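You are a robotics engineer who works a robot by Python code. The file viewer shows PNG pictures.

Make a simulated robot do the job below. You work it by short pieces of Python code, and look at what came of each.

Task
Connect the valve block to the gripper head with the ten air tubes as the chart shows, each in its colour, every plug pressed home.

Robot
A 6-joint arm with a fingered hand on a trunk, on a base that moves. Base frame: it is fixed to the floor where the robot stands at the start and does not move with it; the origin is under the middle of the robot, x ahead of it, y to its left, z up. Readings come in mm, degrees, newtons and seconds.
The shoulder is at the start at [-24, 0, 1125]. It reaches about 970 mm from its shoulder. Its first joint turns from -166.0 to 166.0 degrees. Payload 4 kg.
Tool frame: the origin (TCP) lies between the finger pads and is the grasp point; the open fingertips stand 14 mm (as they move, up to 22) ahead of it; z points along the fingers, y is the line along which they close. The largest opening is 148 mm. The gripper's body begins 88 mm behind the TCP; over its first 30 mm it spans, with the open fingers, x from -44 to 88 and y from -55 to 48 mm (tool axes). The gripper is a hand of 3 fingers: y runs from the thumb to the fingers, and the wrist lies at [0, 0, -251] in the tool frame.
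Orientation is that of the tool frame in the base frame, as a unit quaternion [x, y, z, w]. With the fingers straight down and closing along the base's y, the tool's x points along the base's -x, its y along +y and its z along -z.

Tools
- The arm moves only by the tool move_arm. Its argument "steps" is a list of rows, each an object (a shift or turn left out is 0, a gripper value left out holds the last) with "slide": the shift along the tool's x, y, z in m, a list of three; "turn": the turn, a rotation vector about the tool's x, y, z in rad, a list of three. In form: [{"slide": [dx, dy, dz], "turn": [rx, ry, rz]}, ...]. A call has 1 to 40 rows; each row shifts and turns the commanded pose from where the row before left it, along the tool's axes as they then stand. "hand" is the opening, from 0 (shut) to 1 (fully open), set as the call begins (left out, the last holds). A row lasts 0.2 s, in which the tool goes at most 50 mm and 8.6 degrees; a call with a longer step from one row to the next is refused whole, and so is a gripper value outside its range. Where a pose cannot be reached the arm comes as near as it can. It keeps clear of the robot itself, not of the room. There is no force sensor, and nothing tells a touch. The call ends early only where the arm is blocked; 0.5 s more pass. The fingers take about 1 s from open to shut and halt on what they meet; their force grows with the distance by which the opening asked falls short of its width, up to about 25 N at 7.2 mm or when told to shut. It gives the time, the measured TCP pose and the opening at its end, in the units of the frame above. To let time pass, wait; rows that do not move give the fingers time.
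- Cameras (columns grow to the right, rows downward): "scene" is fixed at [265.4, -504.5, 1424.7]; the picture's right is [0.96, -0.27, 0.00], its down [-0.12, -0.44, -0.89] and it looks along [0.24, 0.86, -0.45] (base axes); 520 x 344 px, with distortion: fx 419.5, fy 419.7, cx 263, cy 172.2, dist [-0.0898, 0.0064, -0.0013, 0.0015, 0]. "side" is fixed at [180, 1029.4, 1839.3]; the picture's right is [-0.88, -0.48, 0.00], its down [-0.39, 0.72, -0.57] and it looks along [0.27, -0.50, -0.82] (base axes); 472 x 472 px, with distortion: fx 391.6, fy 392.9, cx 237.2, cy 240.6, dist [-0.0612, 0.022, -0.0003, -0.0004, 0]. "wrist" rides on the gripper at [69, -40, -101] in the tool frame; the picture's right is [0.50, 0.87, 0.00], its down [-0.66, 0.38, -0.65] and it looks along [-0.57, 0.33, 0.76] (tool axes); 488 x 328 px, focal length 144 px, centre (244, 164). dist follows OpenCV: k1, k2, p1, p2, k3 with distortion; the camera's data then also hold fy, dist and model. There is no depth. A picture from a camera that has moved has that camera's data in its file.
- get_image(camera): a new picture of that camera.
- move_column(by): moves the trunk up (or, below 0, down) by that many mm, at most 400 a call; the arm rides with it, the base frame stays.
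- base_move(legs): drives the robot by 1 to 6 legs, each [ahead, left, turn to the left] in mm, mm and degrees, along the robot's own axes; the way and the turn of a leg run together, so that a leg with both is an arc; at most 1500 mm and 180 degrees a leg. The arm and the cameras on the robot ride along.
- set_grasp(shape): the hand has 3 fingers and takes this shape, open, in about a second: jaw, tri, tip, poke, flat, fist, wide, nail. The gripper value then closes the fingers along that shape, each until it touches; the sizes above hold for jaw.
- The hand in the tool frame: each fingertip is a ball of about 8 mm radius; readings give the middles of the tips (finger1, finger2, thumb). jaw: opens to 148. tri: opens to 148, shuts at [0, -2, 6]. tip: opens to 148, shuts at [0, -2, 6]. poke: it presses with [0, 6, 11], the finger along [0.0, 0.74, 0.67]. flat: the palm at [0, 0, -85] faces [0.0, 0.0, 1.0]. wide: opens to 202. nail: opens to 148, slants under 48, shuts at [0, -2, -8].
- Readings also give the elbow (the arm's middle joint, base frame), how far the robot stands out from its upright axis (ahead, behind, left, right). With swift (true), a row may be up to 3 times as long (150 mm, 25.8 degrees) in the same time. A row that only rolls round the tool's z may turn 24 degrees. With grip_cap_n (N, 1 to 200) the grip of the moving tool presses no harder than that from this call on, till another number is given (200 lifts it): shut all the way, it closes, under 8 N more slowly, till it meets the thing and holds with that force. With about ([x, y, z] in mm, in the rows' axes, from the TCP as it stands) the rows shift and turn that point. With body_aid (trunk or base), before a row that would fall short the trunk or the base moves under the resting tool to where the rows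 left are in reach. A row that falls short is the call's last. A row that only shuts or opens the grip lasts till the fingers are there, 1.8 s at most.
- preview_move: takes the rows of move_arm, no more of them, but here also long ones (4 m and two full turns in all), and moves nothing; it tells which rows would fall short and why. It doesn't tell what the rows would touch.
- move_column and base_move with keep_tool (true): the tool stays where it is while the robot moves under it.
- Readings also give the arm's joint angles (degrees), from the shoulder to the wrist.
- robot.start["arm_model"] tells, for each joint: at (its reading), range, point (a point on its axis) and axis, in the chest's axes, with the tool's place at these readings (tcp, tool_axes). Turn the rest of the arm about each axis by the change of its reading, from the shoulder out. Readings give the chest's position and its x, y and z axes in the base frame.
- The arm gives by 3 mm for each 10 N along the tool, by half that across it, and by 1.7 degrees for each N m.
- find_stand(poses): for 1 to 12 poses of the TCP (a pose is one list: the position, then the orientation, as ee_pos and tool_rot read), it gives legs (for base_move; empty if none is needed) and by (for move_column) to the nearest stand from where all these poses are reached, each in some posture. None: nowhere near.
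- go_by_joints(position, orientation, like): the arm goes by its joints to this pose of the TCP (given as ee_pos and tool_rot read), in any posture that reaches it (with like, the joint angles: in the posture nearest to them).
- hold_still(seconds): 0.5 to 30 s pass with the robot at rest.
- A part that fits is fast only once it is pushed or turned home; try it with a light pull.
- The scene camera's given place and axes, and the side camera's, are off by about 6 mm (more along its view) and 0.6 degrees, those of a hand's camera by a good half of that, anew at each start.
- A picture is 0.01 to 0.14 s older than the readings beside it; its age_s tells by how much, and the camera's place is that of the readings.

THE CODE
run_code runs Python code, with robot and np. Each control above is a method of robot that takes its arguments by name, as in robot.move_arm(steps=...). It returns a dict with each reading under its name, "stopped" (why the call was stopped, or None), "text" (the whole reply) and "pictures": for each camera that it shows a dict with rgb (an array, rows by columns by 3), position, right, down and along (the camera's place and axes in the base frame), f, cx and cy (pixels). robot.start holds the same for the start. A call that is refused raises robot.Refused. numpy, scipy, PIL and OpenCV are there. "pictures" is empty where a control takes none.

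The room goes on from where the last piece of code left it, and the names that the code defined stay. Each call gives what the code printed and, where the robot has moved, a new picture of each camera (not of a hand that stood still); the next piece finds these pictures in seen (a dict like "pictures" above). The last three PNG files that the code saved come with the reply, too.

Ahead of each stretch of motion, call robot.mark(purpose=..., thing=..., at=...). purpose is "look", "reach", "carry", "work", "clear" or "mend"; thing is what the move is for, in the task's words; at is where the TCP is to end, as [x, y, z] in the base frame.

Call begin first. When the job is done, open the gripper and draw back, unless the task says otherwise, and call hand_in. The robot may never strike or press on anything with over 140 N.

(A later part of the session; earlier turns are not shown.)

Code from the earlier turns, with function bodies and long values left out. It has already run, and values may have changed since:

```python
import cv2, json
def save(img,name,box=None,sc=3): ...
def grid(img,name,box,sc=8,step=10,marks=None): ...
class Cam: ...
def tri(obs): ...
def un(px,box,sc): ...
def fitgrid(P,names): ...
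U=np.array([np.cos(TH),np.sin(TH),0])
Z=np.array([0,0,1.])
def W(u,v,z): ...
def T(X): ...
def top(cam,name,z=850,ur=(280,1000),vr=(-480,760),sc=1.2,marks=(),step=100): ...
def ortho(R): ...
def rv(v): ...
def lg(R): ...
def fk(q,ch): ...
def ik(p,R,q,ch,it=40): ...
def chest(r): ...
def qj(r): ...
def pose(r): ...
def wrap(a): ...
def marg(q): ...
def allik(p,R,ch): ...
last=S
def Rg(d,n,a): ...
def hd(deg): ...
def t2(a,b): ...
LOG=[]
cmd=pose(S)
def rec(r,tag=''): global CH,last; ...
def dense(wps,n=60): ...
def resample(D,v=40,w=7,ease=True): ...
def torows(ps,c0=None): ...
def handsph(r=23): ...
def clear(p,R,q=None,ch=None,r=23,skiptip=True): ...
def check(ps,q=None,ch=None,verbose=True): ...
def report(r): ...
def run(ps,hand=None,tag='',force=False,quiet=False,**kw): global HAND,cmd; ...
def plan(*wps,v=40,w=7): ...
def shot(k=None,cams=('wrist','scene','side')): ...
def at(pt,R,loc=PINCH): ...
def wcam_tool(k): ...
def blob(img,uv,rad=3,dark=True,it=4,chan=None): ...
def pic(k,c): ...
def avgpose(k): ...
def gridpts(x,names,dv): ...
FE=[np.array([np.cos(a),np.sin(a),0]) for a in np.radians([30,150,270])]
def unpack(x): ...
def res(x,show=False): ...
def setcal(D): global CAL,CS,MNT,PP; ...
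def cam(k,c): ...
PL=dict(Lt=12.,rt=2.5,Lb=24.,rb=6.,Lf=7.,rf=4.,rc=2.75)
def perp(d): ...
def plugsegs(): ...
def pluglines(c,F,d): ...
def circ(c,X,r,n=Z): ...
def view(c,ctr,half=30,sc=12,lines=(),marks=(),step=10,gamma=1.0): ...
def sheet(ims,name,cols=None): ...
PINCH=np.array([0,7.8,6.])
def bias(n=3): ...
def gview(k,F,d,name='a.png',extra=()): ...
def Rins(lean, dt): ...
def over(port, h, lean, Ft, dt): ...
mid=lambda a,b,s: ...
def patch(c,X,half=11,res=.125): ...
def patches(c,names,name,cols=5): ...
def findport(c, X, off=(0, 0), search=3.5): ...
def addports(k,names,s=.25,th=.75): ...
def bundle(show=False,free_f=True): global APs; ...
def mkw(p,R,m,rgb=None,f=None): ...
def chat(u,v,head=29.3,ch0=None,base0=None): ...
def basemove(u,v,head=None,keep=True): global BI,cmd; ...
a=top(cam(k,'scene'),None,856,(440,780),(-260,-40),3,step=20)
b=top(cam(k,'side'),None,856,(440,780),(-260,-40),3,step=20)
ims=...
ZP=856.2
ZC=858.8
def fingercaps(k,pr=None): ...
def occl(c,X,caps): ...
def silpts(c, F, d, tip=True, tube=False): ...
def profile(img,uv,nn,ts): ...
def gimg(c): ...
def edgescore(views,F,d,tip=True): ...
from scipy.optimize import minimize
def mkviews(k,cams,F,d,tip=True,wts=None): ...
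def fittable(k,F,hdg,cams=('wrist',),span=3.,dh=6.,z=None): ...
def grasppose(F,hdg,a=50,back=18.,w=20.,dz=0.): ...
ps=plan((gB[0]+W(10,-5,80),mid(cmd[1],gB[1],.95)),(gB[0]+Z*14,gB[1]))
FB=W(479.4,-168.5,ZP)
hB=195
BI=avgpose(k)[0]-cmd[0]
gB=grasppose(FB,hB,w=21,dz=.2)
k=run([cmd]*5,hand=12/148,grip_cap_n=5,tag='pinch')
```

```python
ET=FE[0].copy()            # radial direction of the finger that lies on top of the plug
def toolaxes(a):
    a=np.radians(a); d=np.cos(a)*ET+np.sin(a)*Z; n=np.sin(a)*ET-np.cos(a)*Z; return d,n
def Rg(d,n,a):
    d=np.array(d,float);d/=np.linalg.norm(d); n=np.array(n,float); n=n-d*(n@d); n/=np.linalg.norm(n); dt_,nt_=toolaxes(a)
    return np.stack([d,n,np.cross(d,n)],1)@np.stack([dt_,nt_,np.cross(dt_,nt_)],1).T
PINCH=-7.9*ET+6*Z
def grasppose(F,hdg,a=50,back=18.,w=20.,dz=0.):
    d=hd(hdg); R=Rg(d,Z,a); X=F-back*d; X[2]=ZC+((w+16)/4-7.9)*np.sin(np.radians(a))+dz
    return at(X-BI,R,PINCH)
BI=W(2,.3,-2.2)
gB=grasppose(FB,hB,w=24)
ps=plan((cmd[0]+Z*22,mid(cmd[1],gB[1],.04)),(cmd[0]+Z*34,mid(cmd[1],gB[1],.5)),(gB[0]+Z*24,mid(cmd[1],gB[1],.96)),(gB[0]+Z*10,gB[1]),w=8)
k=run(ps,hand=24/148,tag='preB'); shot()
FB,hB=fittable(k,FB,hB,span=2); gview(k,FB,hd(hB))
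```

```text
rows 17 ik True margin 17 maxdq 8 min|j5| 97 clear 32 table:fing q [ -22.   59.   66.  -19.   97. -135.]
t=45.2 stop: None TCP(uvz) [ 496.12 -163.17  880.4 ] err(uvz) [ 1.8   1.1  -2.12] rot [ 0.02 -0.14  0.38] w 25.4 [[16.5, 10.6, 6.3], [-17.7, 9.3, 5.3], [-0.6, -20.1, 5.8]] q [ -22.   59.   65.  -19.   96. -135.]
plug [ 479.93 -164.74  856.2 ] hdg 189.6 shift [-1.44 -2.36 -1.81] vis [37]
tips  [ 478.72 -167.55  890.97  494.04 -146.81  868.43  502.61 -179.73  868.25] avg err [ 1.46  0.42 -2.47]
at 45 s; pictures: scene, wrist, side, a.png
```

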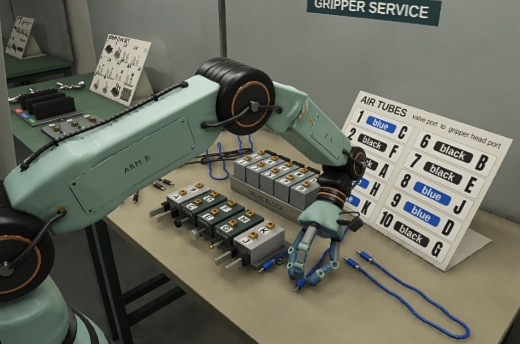

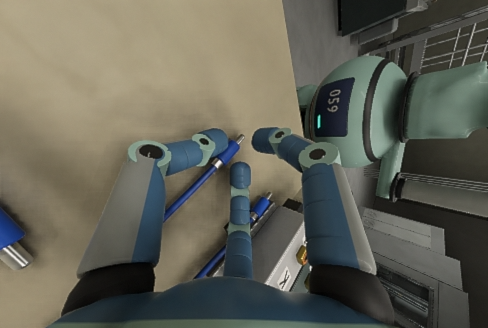

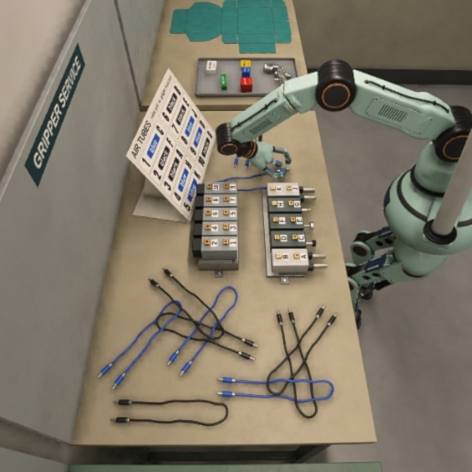

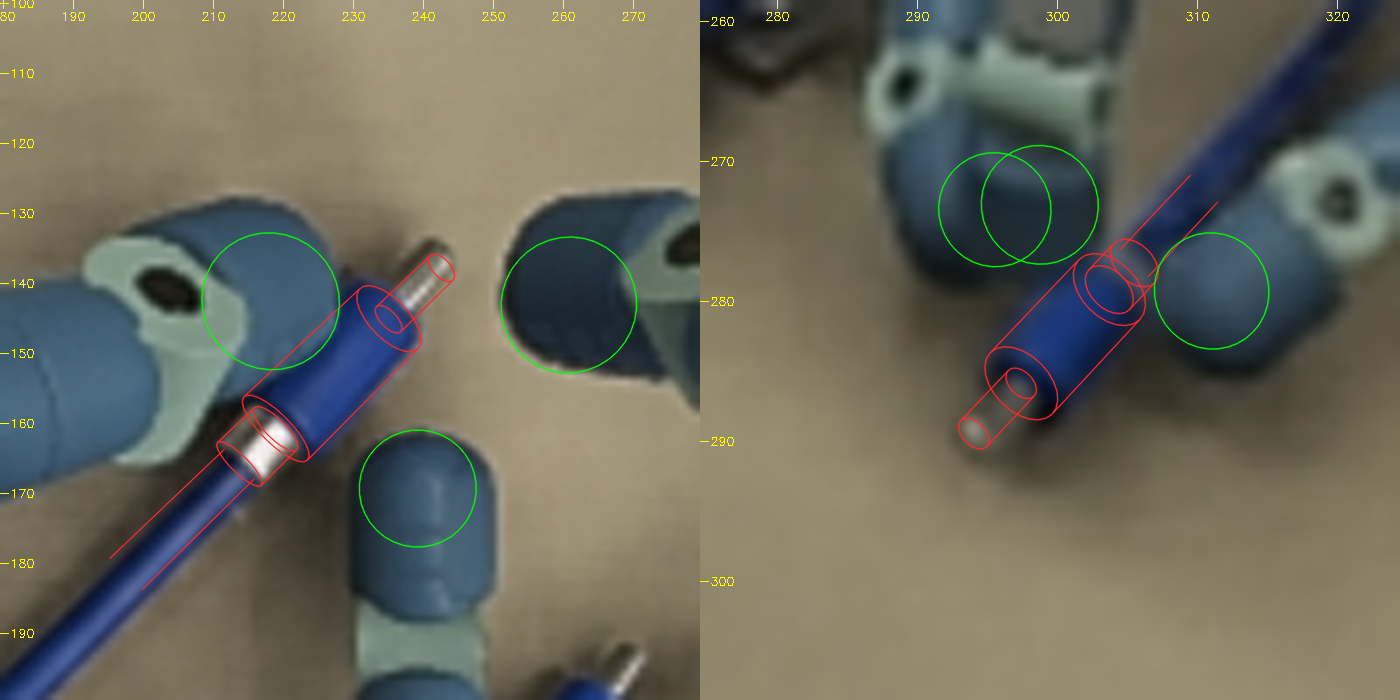

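```python
FB=W(479.6,-165.2,ZP); hB=192; BI=(BI+avgpose(k)[0]-cmd[0])/2
gB=grasppose(FB,hB,w=19,dz=-1.2,back=17.5)
k=run(plan(gB,v=5),hand=19/148,tag='downB'); shot(); LOG[k]['touch']=True
gview(k,FB,hd(hB),'b.png')
k=run([cmd]*5,hand=11/148,grip_cap_n=8,tag='pinch'); shot(); LOG[k]['touch']=True
gview(k,FB,hd(hB))
```

```text
rows 5 ik True margin 18 maxdq 1 min|j5| 97 clear 20 table:fing q [ -22.   61.   64.  -17.   97. -133.]
t=46.5 stop: None TCP(uvz) [ 495.85 -160.38  869.2 ] err(uvz) [ 1.33  1.65 -1.3 ] rot [-0.25 -0.21  0.07] w 18.6 [[15.1, 7.8, 5.9], [-15.0, 8.9, 5.9], [0.1, -16.2, 6.2]] q [ -22.   61.   63.  -17.   97. -133.]
tips  [ 481.32 -165.42  878.32  494.05 -146.4   858.73  499.66 -175.15  859.08] avg err [ 1.76  0.59 -1.36]
rows 5 ik True margin 18 maxdq 1 min|j5| 97 clear 20 table:fing q [ -22.   61.   64.  -17.   97. -133.]
t=47.9 stop: None TCP(uvz) [ 496.18 -161.83  868.9 ] err(uvz) [ 1.67  0.2  -1.6 ] rot [-0.14 -0.2   0.3 ] w 15.6 [[8.7, 5.1, 3.8], [-12.2, 6.9, 5.3], [0.7, -14.5, 4.6]] q [ -22.   61.   64.  -17.   97. -133.]
tips  [ 486.9  -163.83  874.    494.07 -150.03  859.84  499.6  -174.4   860.74] avg err [ 1.59  0.11 -1.75]
at 48 s; pictures: scene, wrist, side, b.png, a.png
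```

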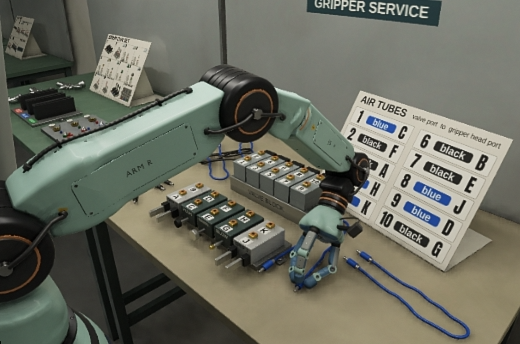

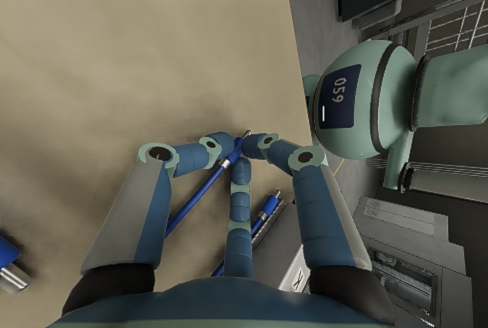

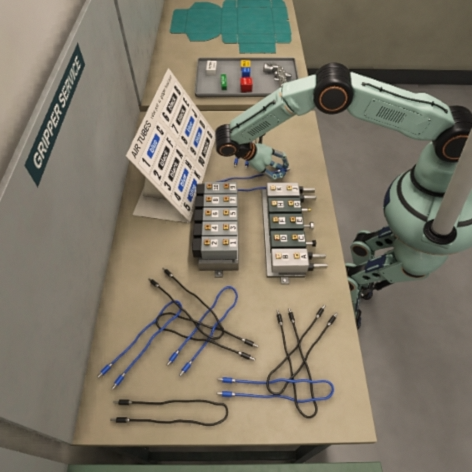

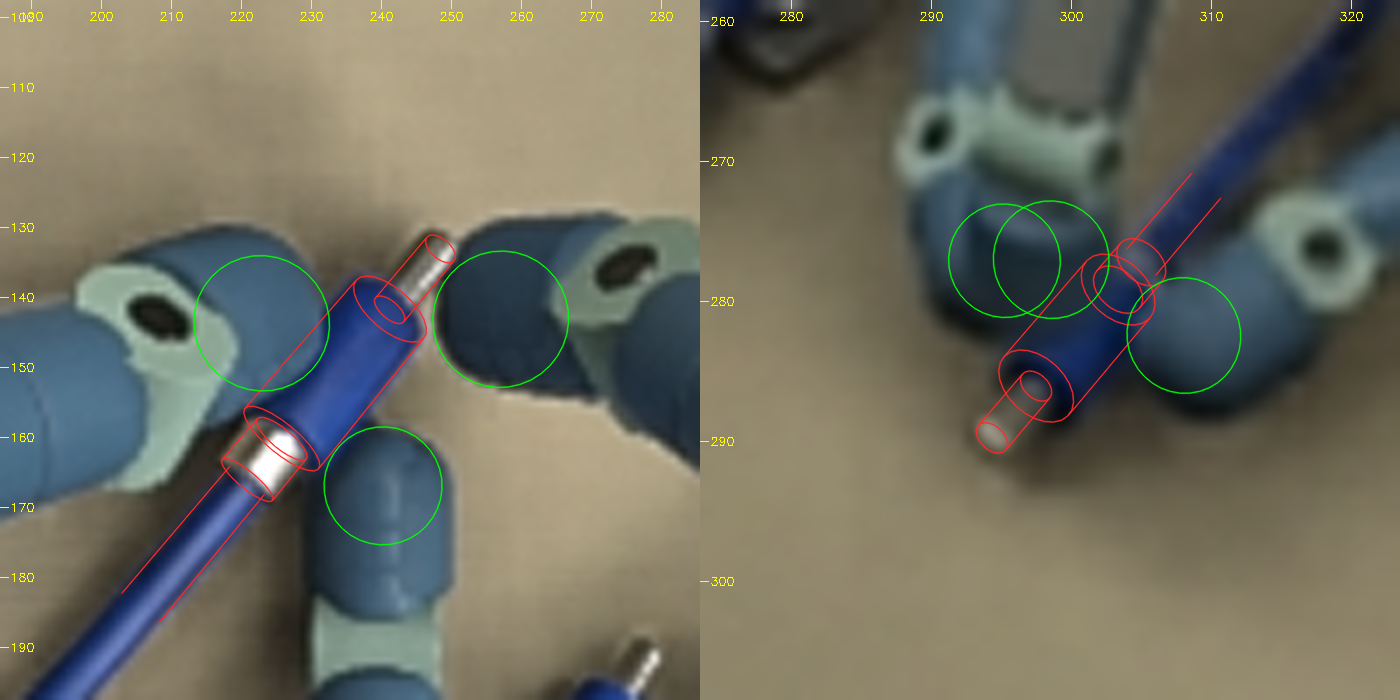

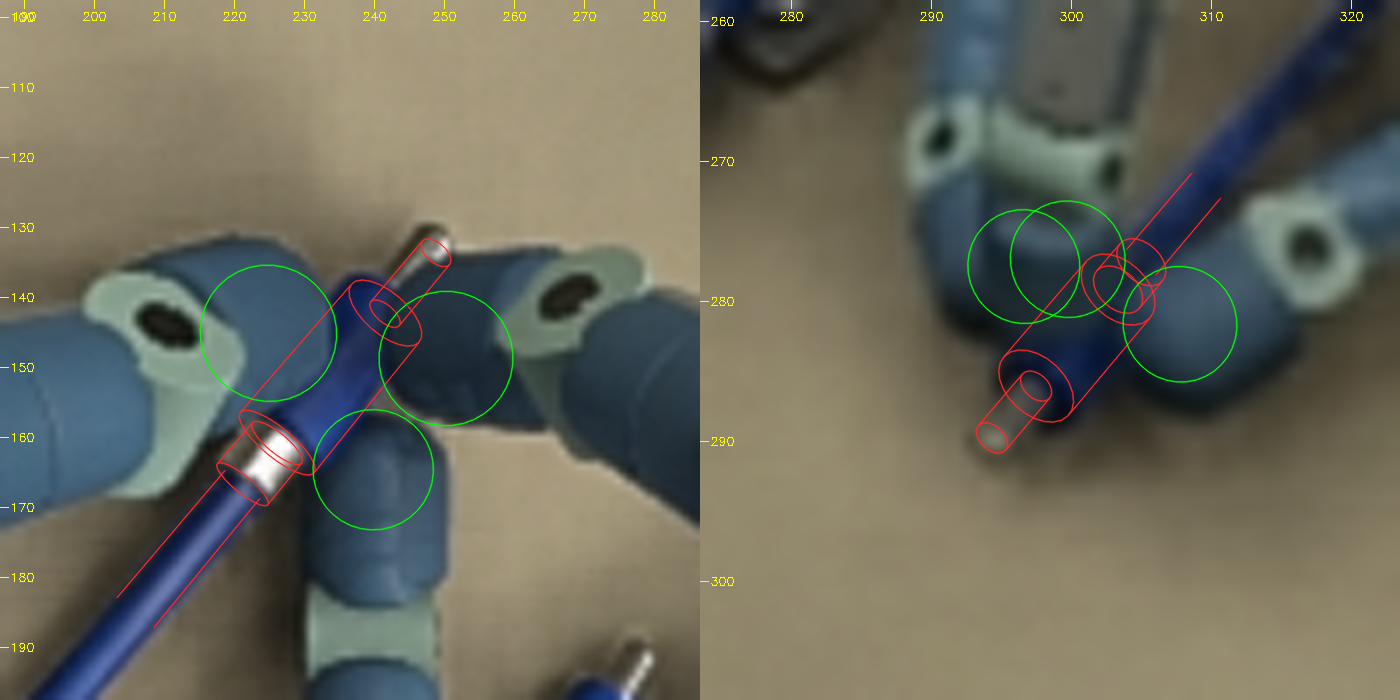

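```python
def Rins(lean,dt):
    nt=toolaxes(0)[0]*0+(ET-dt*(ET@dt)); nt/=np.linalg.norm(nt); xt=np.cross(dt,nt)
    n=hd(lean); return np.stack([-Z,n,np.cross(-Z,n)],1)@np.stack([dt,nt,xt],1).T
p,R=avgpose(k); Ft=R.T@(FB+hd(hB)+Z-p); dt=R.T@hd(hB); print(Ft,dt)
Rv=Rins(185,dt); R0_=cmd[1]; p0_=cmd[0]
robot.mark(purpose='mend',thing='blue tube',at=[float(x) for x in W(560,-200,1150)])
ks=[]
for dp,s in [(W(5,0,50),.05),(W(25,-5,110),.35),(W(50,-20,180),.7)]:
    k=run(plan((p0_+dp,mid(R0_,Rv,s)),v=25,w=6),tag='raise'); shot(); ks.append(k)
    if last['grip_width']<13: break
ims=[view(cam(kk,'wrist'),(232,160),55,4) for kk in ks]
ims+=[grid(pic(kk,'scene'),None,(250,150,400,300),3,20) for kk in ks]
sheet(ims,'a.png',len(ks))
```

```text
[ 2.14  1.63 21.07] [0.56 0.33 0.76]
rows 4 ik True margin 19 maxdq 3 min|j5| 96 clear 31 table:fing q [ -21.   53.   69.  -16.   96. -134.]
t=49.1 stop: None TCP(uvz) [ 500.45 -161.58  919.  ] err(uvz) [ 0.93  0.44 -1.5 ] rot [0.21 0.08 0.11] w 15.0 [[7.6, 5.2, 3.4], [-12.2, 6.9, 5.3], [0.7, -14.5, 4.6]] q [ -22.   53.   68.  -16.   96. -134.]
rows 7 ik True margin 22 maxdq 5 min|j5| 71 clear 59 head:fing q [ -19.   31.   88.  -11.   71. -135.]
t=51.0 stop: None TCP(uvz) [ 520.5  -167.33  978.8 ] err(uvz) [ 0.98 -0.31 -1.7 ] rot [-0.2  -0.13  0.2 ] w 11.4 [[11.0, 6.0, 4.8], [-10.7, 6.0, 6.1], [-0.4, -14.2, 5.8]] q [ -19.   32.   88.  -11.   70. -135.]
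at 51 s; pictures: scene, wrist, side, a.png
```

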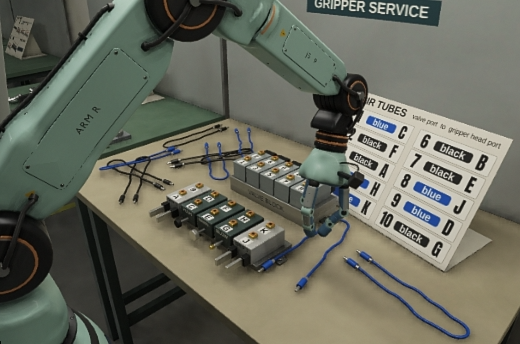

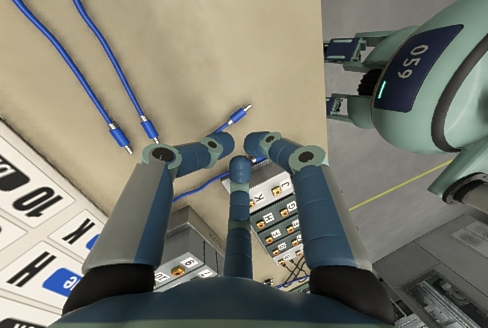

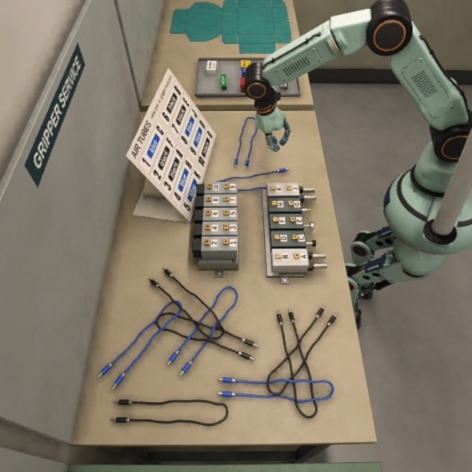

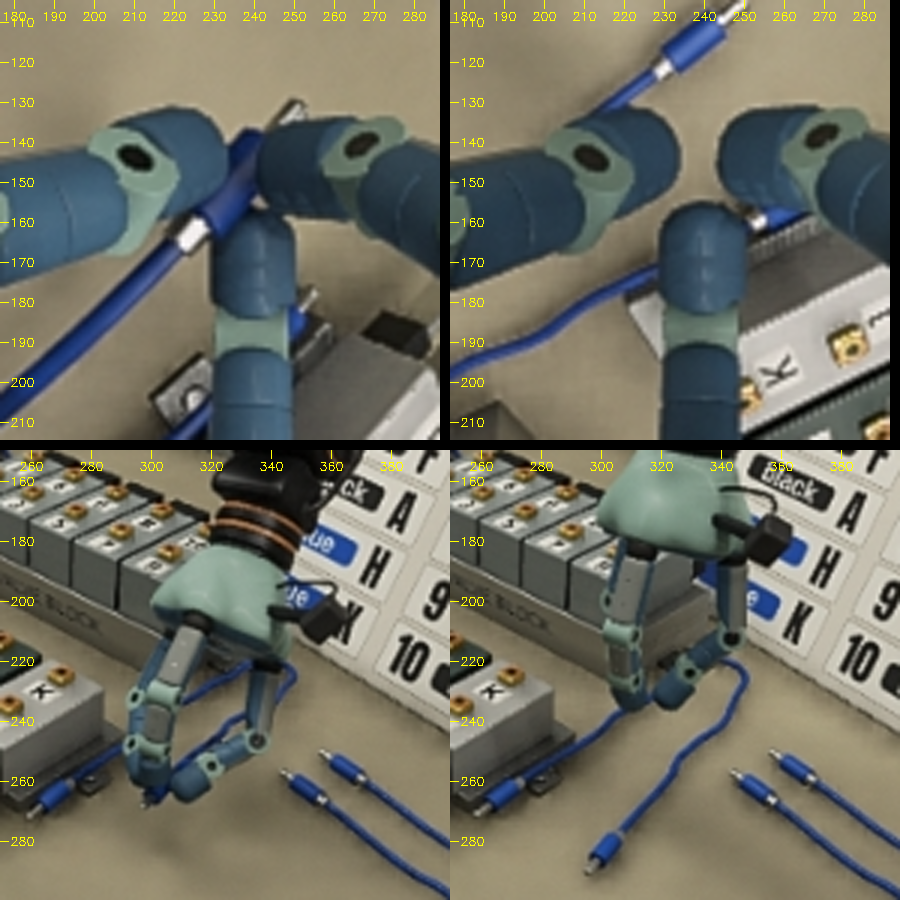

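```python
k=len(LOG)-1
def pick2(k,c,tip,rear,z=None):
    cc=cam(k,c); a=cc.onz(np.array(tip,float),z or ZP); b=cc.onz(np.array(rear,float),z or ZP); d=(a-b)/np.linalg.norm(a-b); t=T(d)
    F=(a+b)/2+d*((PL['Lb']+PL['Lf']/2-PL['Lt'])/2); return F,np.degrees(np.arctan2(t[1],t[0]))%360
F_,h_=pick2(k,'wrist',(251,104.5),(229.5,121.7)); print(T(F_),h_)
FB,hB=fittable(k,F_,h_,('wrist','scene'),span=2); gview(k,FB,hd(hB))
```

```text
[ 480.87 -167.68  856.2 ] 193.20563684565258
plug [ 481.51 -167.03  856.2 ] hdg 190.4 shift [-0.75  0.11 -0.95] vis [52, 49]
tips  [ 507.23 -169.82  977.84  522.58 -156.37  970.36  527.64 -178.47  970.94] avg err [ 0.86 -0.19 -2.06]
at 51 s; pictures: a.png
```

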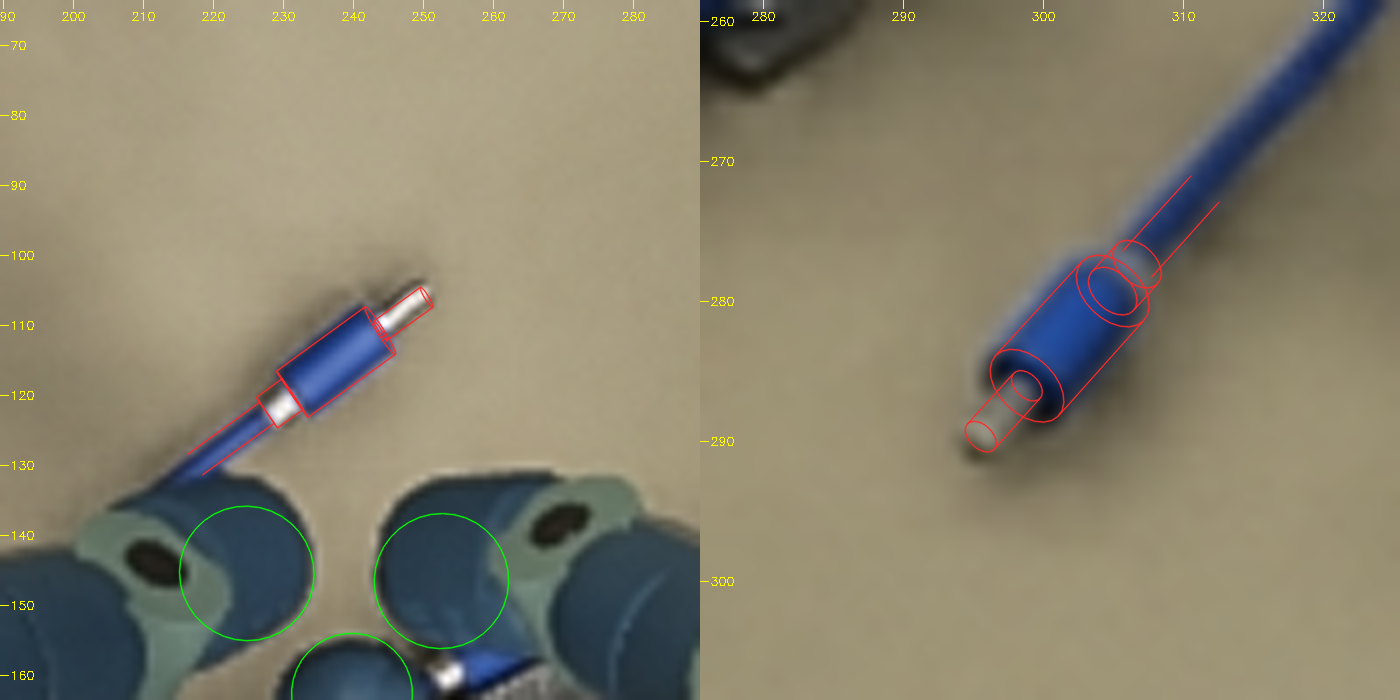

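```python
def fit3d(k,F,d,cams,prior=None,tip=True,wts=None,span=1.5,dims=False):
    vs=mkviews(k,cams,F,d,tip,wts); a,b=perp(d); C=F-8*d
    def pos(x):
        dd=d+(a*x[3]+b*x[4])/16; dd/=np.linalg.norm(dd); return C+x[:3]+8*dd,dd
    def f(x):
        F_,d_=pos(x); return -edgescore(vs,F_,d_,tip)+(prior(F_,d_) if prior else 0)
    best=None; rng=np.random.default_rng(0)
    G=[np.zeros(5)]+list(rng.normal(size=(150,5))*span*.6); sc=[f(g) for g in G]
    for i in np.argsort(sc)[:3]:
        r=minimize(f,G[i],method='Nelder-Mead',options=dict(xatol=.03,fatol=.02,maxfev=700,initial_simplex=G[i]+np.vstack([np.zeros(5),np.eye(5)*.7])))
        if best is None or r.fun<best.fun: best=r
    return pos(best.x)
c19=cam(19,'wrist'); cs=cam(19,'scene')
tA=tri([(c19,np.array([320.5,27.5])),(cs,np.array([259.8,271.3]))]); rA=tri([(c19,np.array([356.5,72.5])),(cs,np.array([273.5,260.0]))]); print(T(tA[0]),tA[1],T(rA[0]),rA[1])
dA=(tA[0]-rA[0]); print(np.linalg.norm(dA)); dA/=np.linalg.norm(dA); FA=tA[0]-12.5*dA
FA,dA=fit3d(19,FA,dA,('wrist','scene'),span=2); print(T(FA),T(dA))
ims=[view(c19,c19.proj(FA-8*dA),48,8,pluglines(c19,FA,dA)),view(c19,c19.proj(FA-8*dA),48,8),view(cam(23,'wrist'),(20,262),48,8)]
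sheet(ims,'a.png',2)
```

```text
[458.89 -78.57 855.2 ] [array([-1.3 ,  3.57]), array([-0.68, -0.36])] [498.04 -78.91 862.77] [array([-2.76,  5.11]), array([-1.  , -0.36])]
39.871969592226705
[468.93 -79.24 857.76] [-0.99 -0.01 -0.11]
at 51 s; pictures: a.png
```

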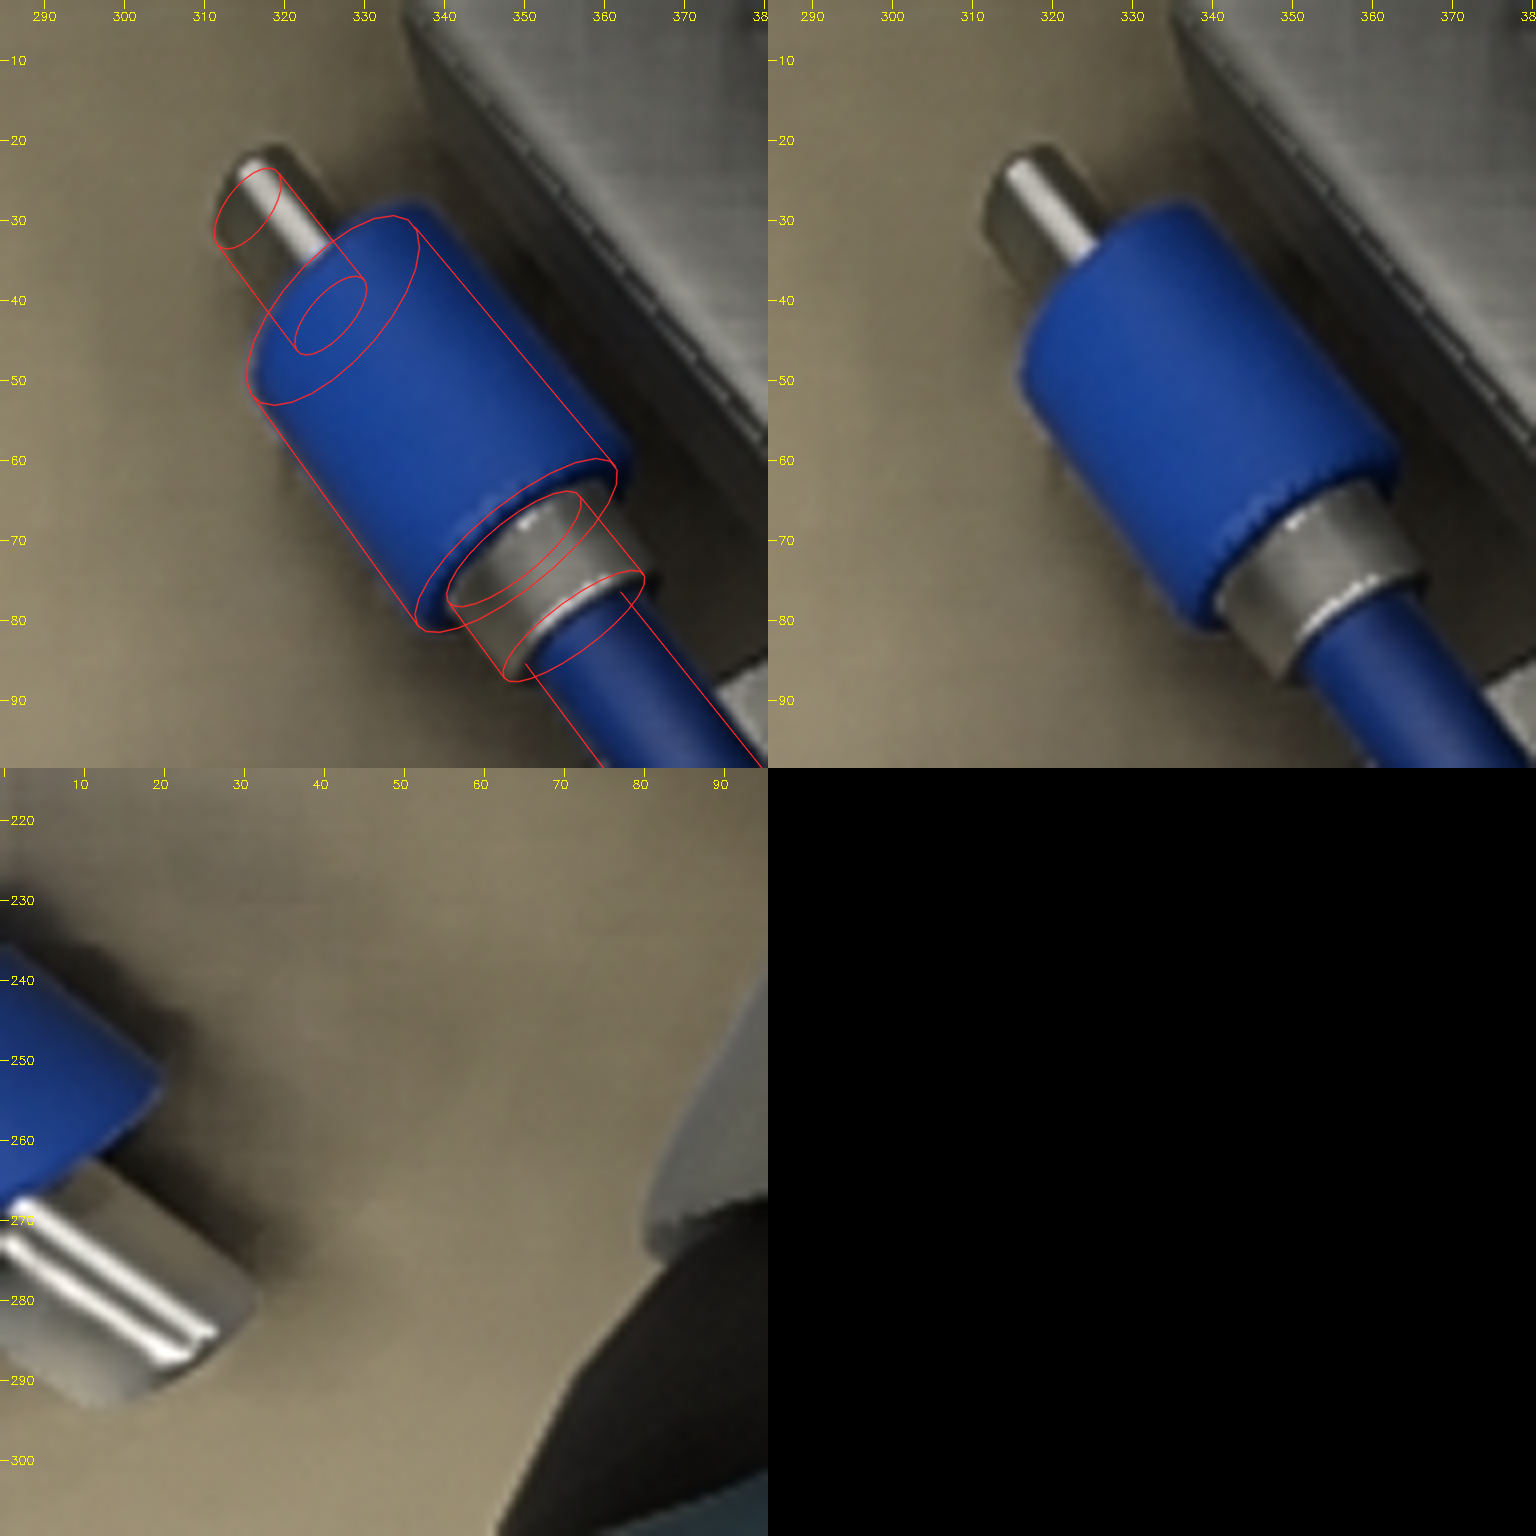

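```python
PL.update(Lt=12.7,rt=3.0,rb=6.5,Lb=24.3,rf=4.3,Lf=7.,rc=3.0); ZP=856.8
FB,hB=fittable(k,FB,hB,('wrist','scene'),span=1.5)
def presspose(F,hdg,w=22.,a=12.5,x=12.,dz=0.):
    d=hd(hdg); R=Rg(d,Z,a); r=(w+16)/2
    X=F+x*d; X[2]=ZC+1.5*r*np.sin(np.radians(a))+dz
    return at(X-BI,R,ET*r+6*Z)
BI=W(1.4,.2,-2.0)
gB=presspose(FB,hB)
ps=plan((gB[0]+Z*40,gB[1]),(gB[0]+Z*8,gB[1]))
robot.mark(purpose='mend',thing='blue tube, plug',at=[float(x) for x in gB[0]])
k=run(ps,hand=22/148,tag='preB'); shot()
FB,hB=fittable(k,FB,hB,('wrist','scene'),span=1.5); gview(k,FB,hd(hB))
def rel(k,F,d):
    p,R=avgpose(k); t=p+np.array(LOG[k]['r']['fingertips'])@R.T-F; x=np.cross(Z,d); x/=np.linalg.norm(x); n=np.cross(d,x)
    print('fingers rel plug (along,left,up):',np.stack([t@d,t@x,t@n],1).round(1).tolist())
rel(k,FB,hd(hB))
```

```text
plug [ 481.54 -167.25  856.8 ] hdg 190.4 shift [0.01 0.21 0.02] vis [52, 49]
rows 5 ik True margin 35 maxdq 9 min|j5| 48 clear 47 table:fing q [ -16.   35.  102.  -10.   48. -136.]
t=52.4 stop: None TCP(uvz) [ 489.76 -165.91  873.1 ] err(uvz) [ 1.9   0.13 -3.61] rot [0.02 0.18 0.11] w 22.4 [[15.3, 9.3, 5.1], [-17.5, 9.0, 6.1], [0.1, -18.7, 6.4]] q [ -16.   35.  102.  -10.   48. -136.]
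plug [ 482.56 -166.95  856.8 ] hdg 192.6 shift [-1.05 -0.57  0.74] vis [31, 28]
tips  [ 471.75 -168.65  872.5   496.   -147.74  865.28  500.57 -180.24  865.29] avg err [ 2.24  0.37 -3.15]
fingers rel plug (along,left,up): [[10.9, -0.7, 15.7], [-17.3, -15.8, 8.5], [-14.7, 16.9, 8.5]]
at 52 s; pictures: scene, wrist, side, a.png
```

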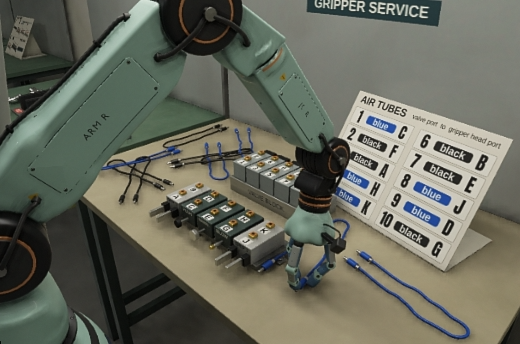

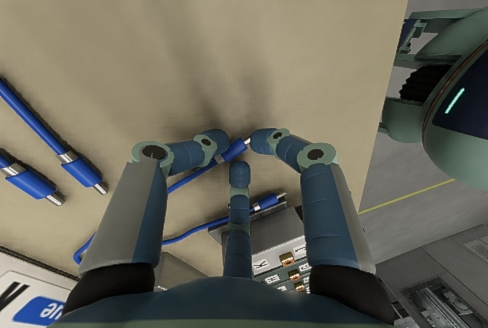

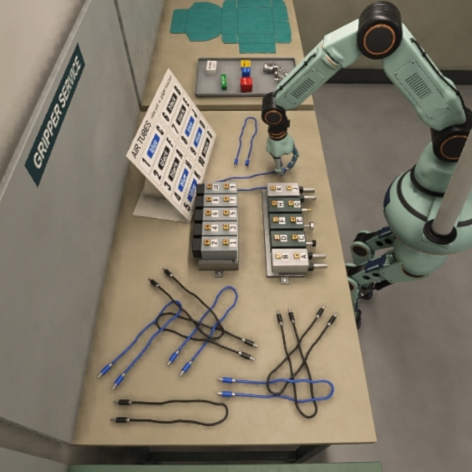

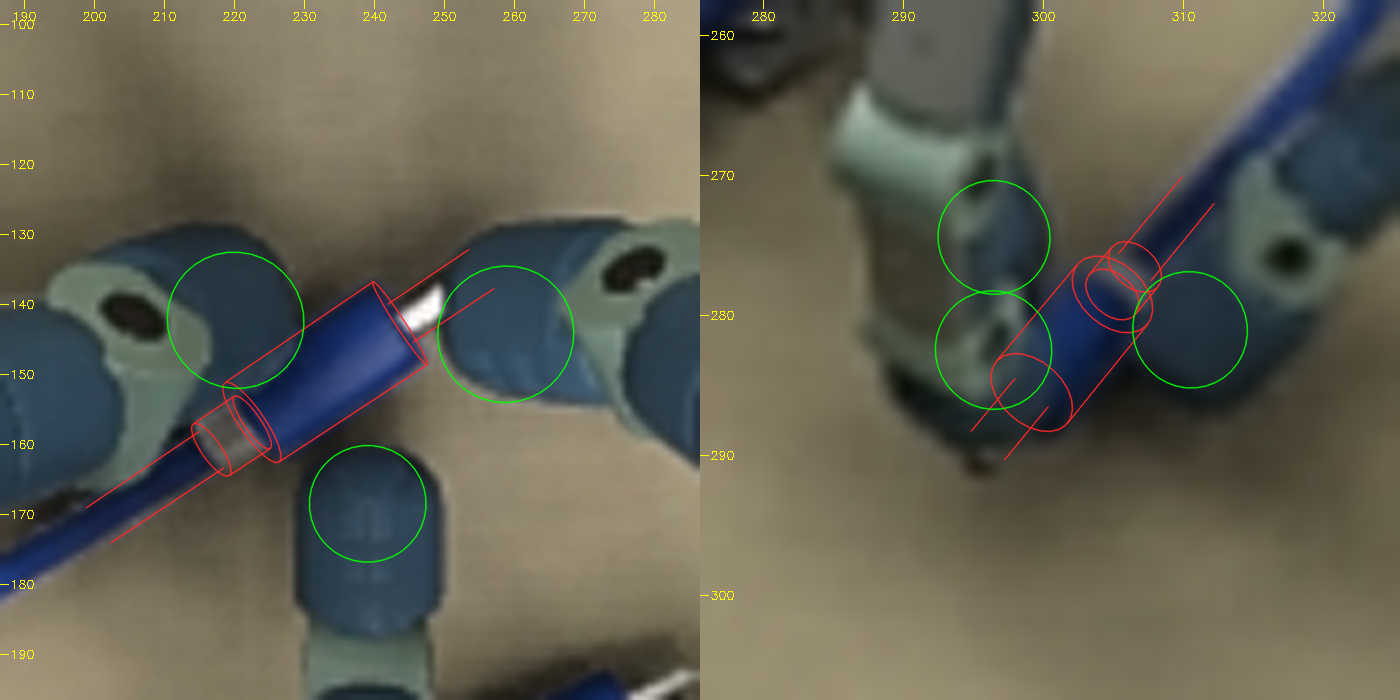

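```python
PL['rc']=2.95
tgt=(cmd[0]+hd(hB)*.8+Z*-7.8,cmd[1])
k=run(plan(tgt,v=3),tag='presstip'); shot(); LOG[k]['touch']=True
th=np.radians(15); d_=hd(hB)*np.cos(th)-Z*np.sin(th); F_=FB+hd(hB)*1.7-Z*.2
gview(k,F_,d_); rel(k,F_,d_)
save(pic(k,'wrist'),'b.png')
```

```text
rows 5 ik True margin 36 maxdq 1 min|j5| 47 clear 39 table:fing q [ -16.   35.  102.  -10.   47. -136.]
t=53.9 stop: None TCP(uvz) [ 487.55 -163.52  866.9 ] err(uvz) [ 0.47  2.69 -2.01] rot [-0.09  0.06  0.03] w 22.3 [[16.9, 9.0, 5.8], [-17.5, 9.0, 6.1], [0.1, -18.7, 6.4]] q [ -16.   36.  102.  -10.   47. -136.]
tips  [ 468.3  -168.76  865.44  493.7  -146.57  858.65  498.27 -179.07  858.7 ] avg err [ 0.71  1.72 -1.97]
fingers rel plug (along,left,up): [[9.9, -1.4, 11.8], [-17.0, -17.5, -2.4], [-14.4, 15.3, -1.7]]
at 54 s; pictures: scene, wrist, side, a.png, b.png
```

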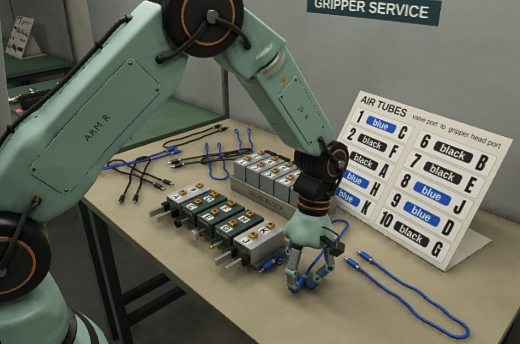

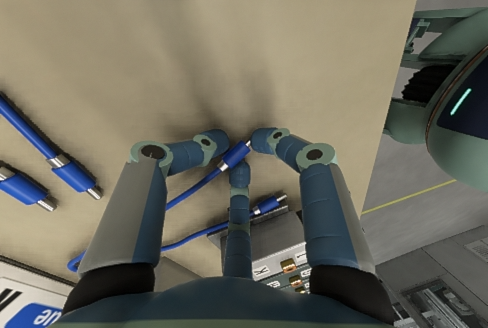

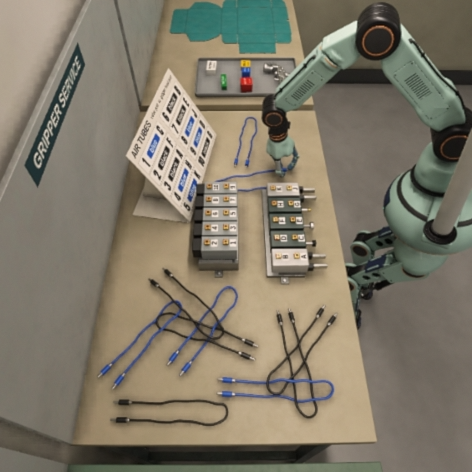

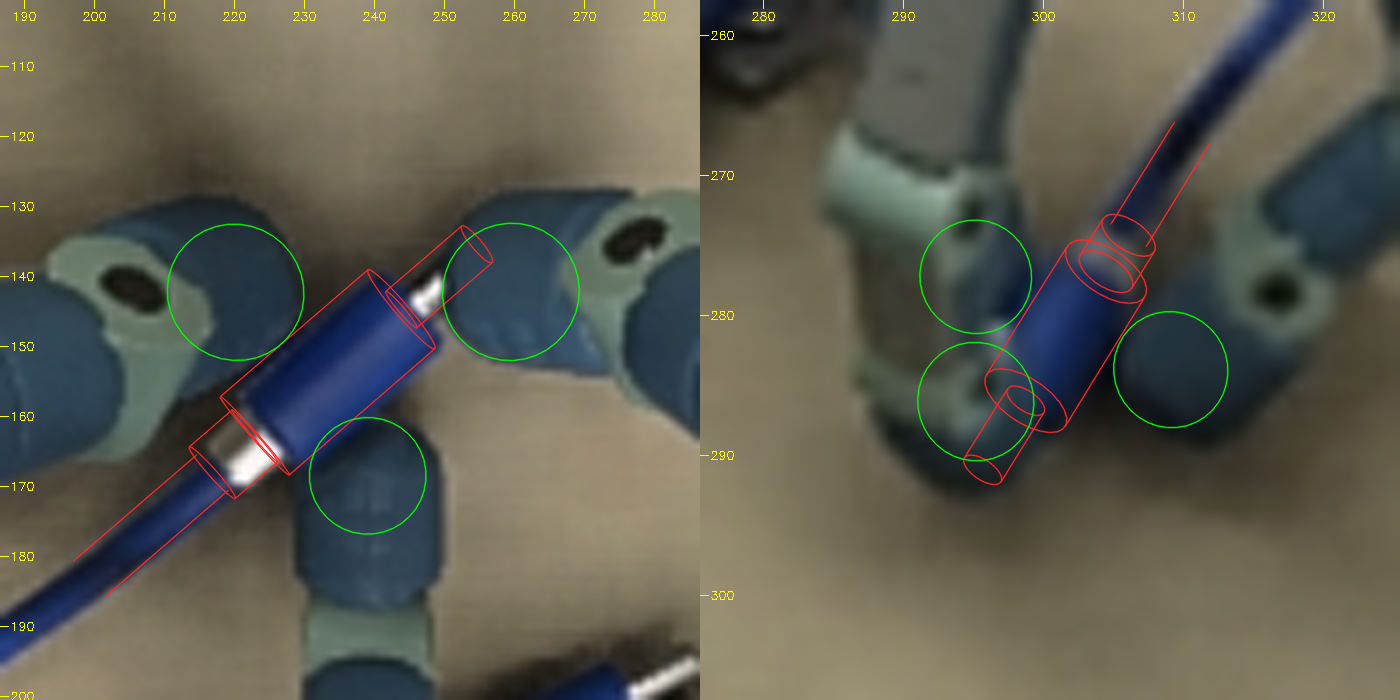

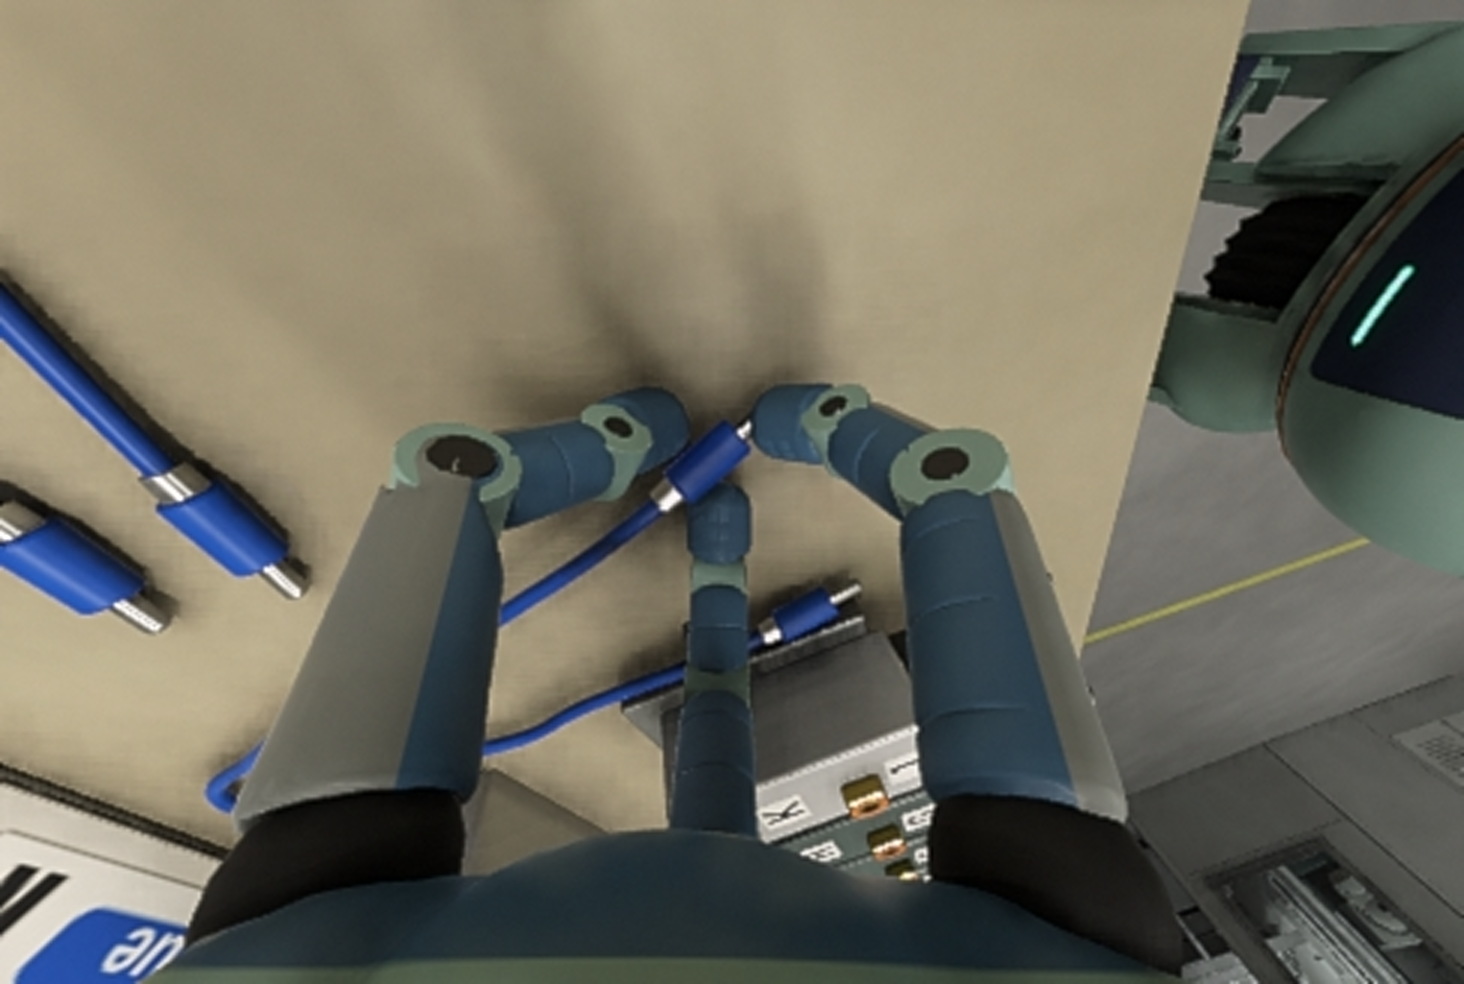

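```python
k=run([cmd]*5,hand=11/148,grip_cap_n=4,tag='pinch'); shot(); LOG[k]['touch']=True
def fingerprior(k,sig=.5,dist=13.8,which=(1,2)):
    p,R=avgpose(k); t=p+np.array(LOG[k]['r']['fingertips'])@R.T
    def pr(F,d):
        q=t-F; ds=np.linalg.norm(q-np.outer(q@d,d),axis=1)
        return 2*((ds[which[0]]-ds[which[1]])/sig/2)**2+2*((ds[list(which)].mean()-dist)/1.)**2
    return pr
F_,d_=fit3d(k,F_,d_,('wrist','scene'),fingerprior(k)); print(T(F_),T(d_))
gview(k,F_,d_); rel(k,F_,d_)
```

```text
rows 5 ik True margin 36 maxdq 0 min|j5| 47 clear 39 table:fing q [ -16.   35.  102.  -10.   47. -136.]
t=57.2 stop: None TCP(uvz) [ 487.2  -163.32  866.7 ] err(uvz) [ 0.12  2.89 -2.21] rot [ 0.02  0.06 -0.05] w 14.6 [[9.5, 5.3, 5.0], [-11.8, 7.0, 3.8], [0.1, -12.3, 5.4]] q [ -16.   36.  102.  -10.   47. -136.]
[ 480.02 -164.58  854.85] [-0.97 -0.18 -0.14]
tips  [ 476.1  -166.53  864.28  491.06 -151.46  861.64  494.19 -173.93  860.21] avg err [ 0.51  1.95 -2.11]
fingers rel plug (along,left,up): [[2.8, 1.2, 9.9], [-14.1, -10.9, 4.8], [-12.9, 11.8, 3.6]]
at 57 s; pictures: scene, wrist, side, a.png
```

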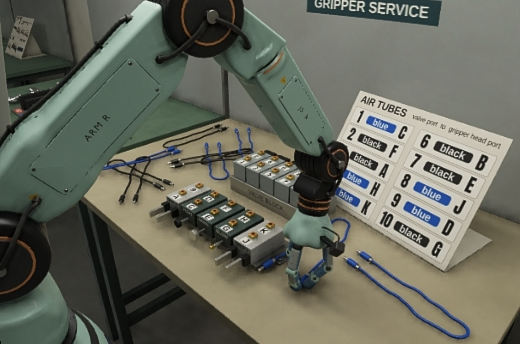

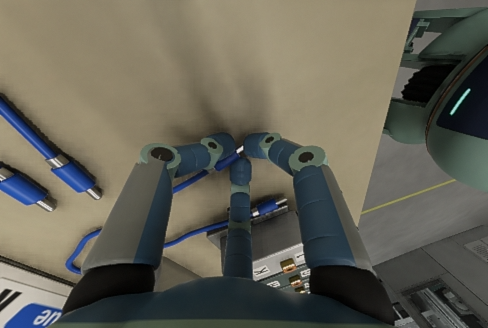

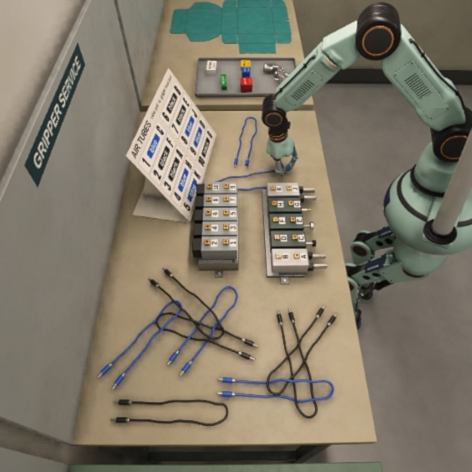

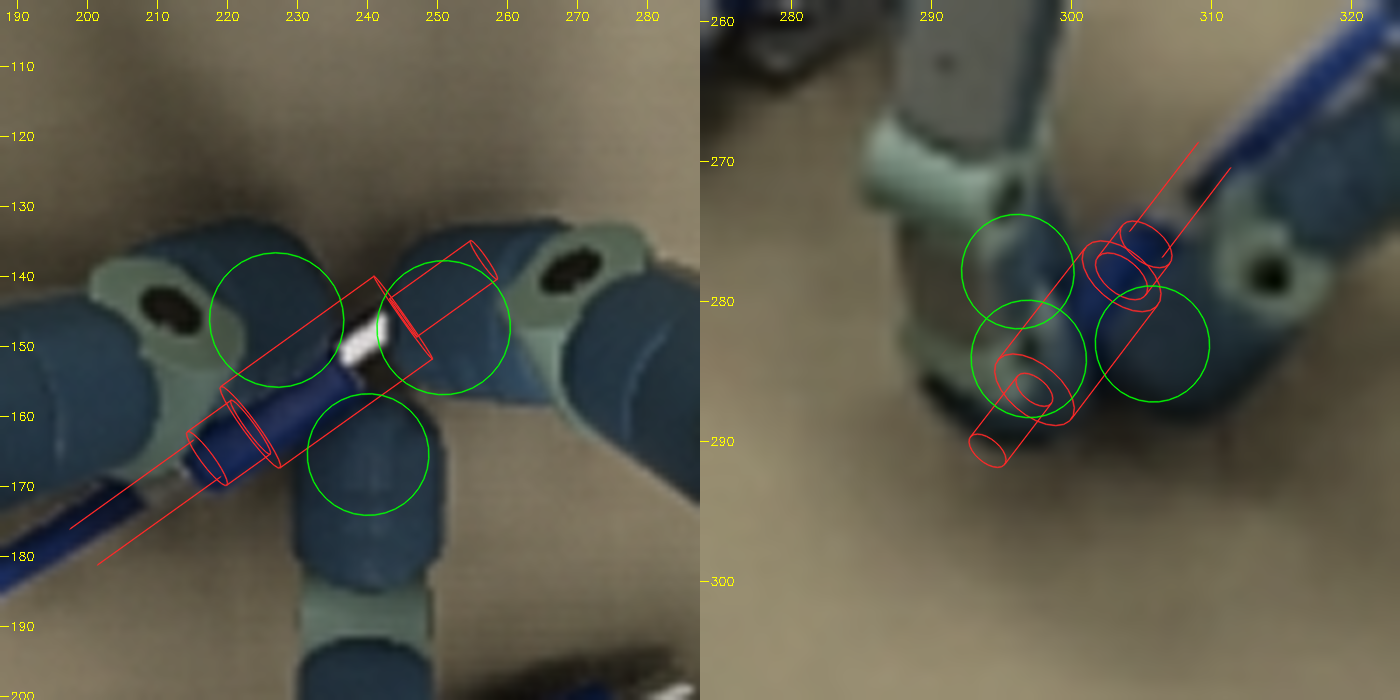

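```python
kk=26
c=cam(25,'wrist'); print(T(c.onz(np.array([[321.,20],[324,120]]),850.4)))
a=top(cam(17,'scene'),None,850.4,(280,420),(-420,-60),3,step=20); b=top(cam(25,'wrist'),None,850.4,(280,420),(-420,-60),3,step=20); sheet([a,b],'b.png',1)
BI=W(1.2,.8,-2.3)
FB=W(490,-165,ZP); hB=191
g1=grasppose(FB,hB,w=26,dz=9)
k=run(plan((cmd[0]+Z*6+U*3,mid(cmd[1],g1[1],.1)),g1),hand=26/148,tag='preB'); shot()
FB,hB=fittable(k,FB,hB,('wrist','scene'),span=4); gview(k,FB,hd(hB)); rel(k,FB,hd(hB))
```

```text
[[ 336.95 -231.12  850.4 ]
 [ 340.51  -84.26  850.4 ]]
rows 8 ik True margin 15 maxdq 9 min|j5| 52 clear 31 table:fing q [ -21.   61.   60.  -17.  100. -133.]
t=59.2 stop: None TCP(uvz) [ 506.43 -160.12  880.  ] err(uvz) [ 0.43  2.34 -2.  ] rot [-0.2  -0.02  0.12] w 25.6 [[18.4, 9.8, 5.8], [-18.1, 9.6, 6.0], [0.4, -21.4, 6.5]] q [ -22.   62.   59.  -17.  100. -133.]
plug [ 489.65 -166.05  856.8 ] hdg 190.7 shift [ 0.55  1.03 -0.11] vis [40, 45]
tips  [ 489.29 -164.87  891.74  505.62 -143.28  867.26  511.92 -178.83  867.44] avg err [ 0.65  1.72 -2.5 ]
fingers rel plug (along,left,up): [[0.1, -1.2, 34.9], [-19.9, -19.4, 10.5], [-19.5, 16.7, 10.6]]
at 59 s; pictures: scene, wrist, side, b.png, a.png
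```

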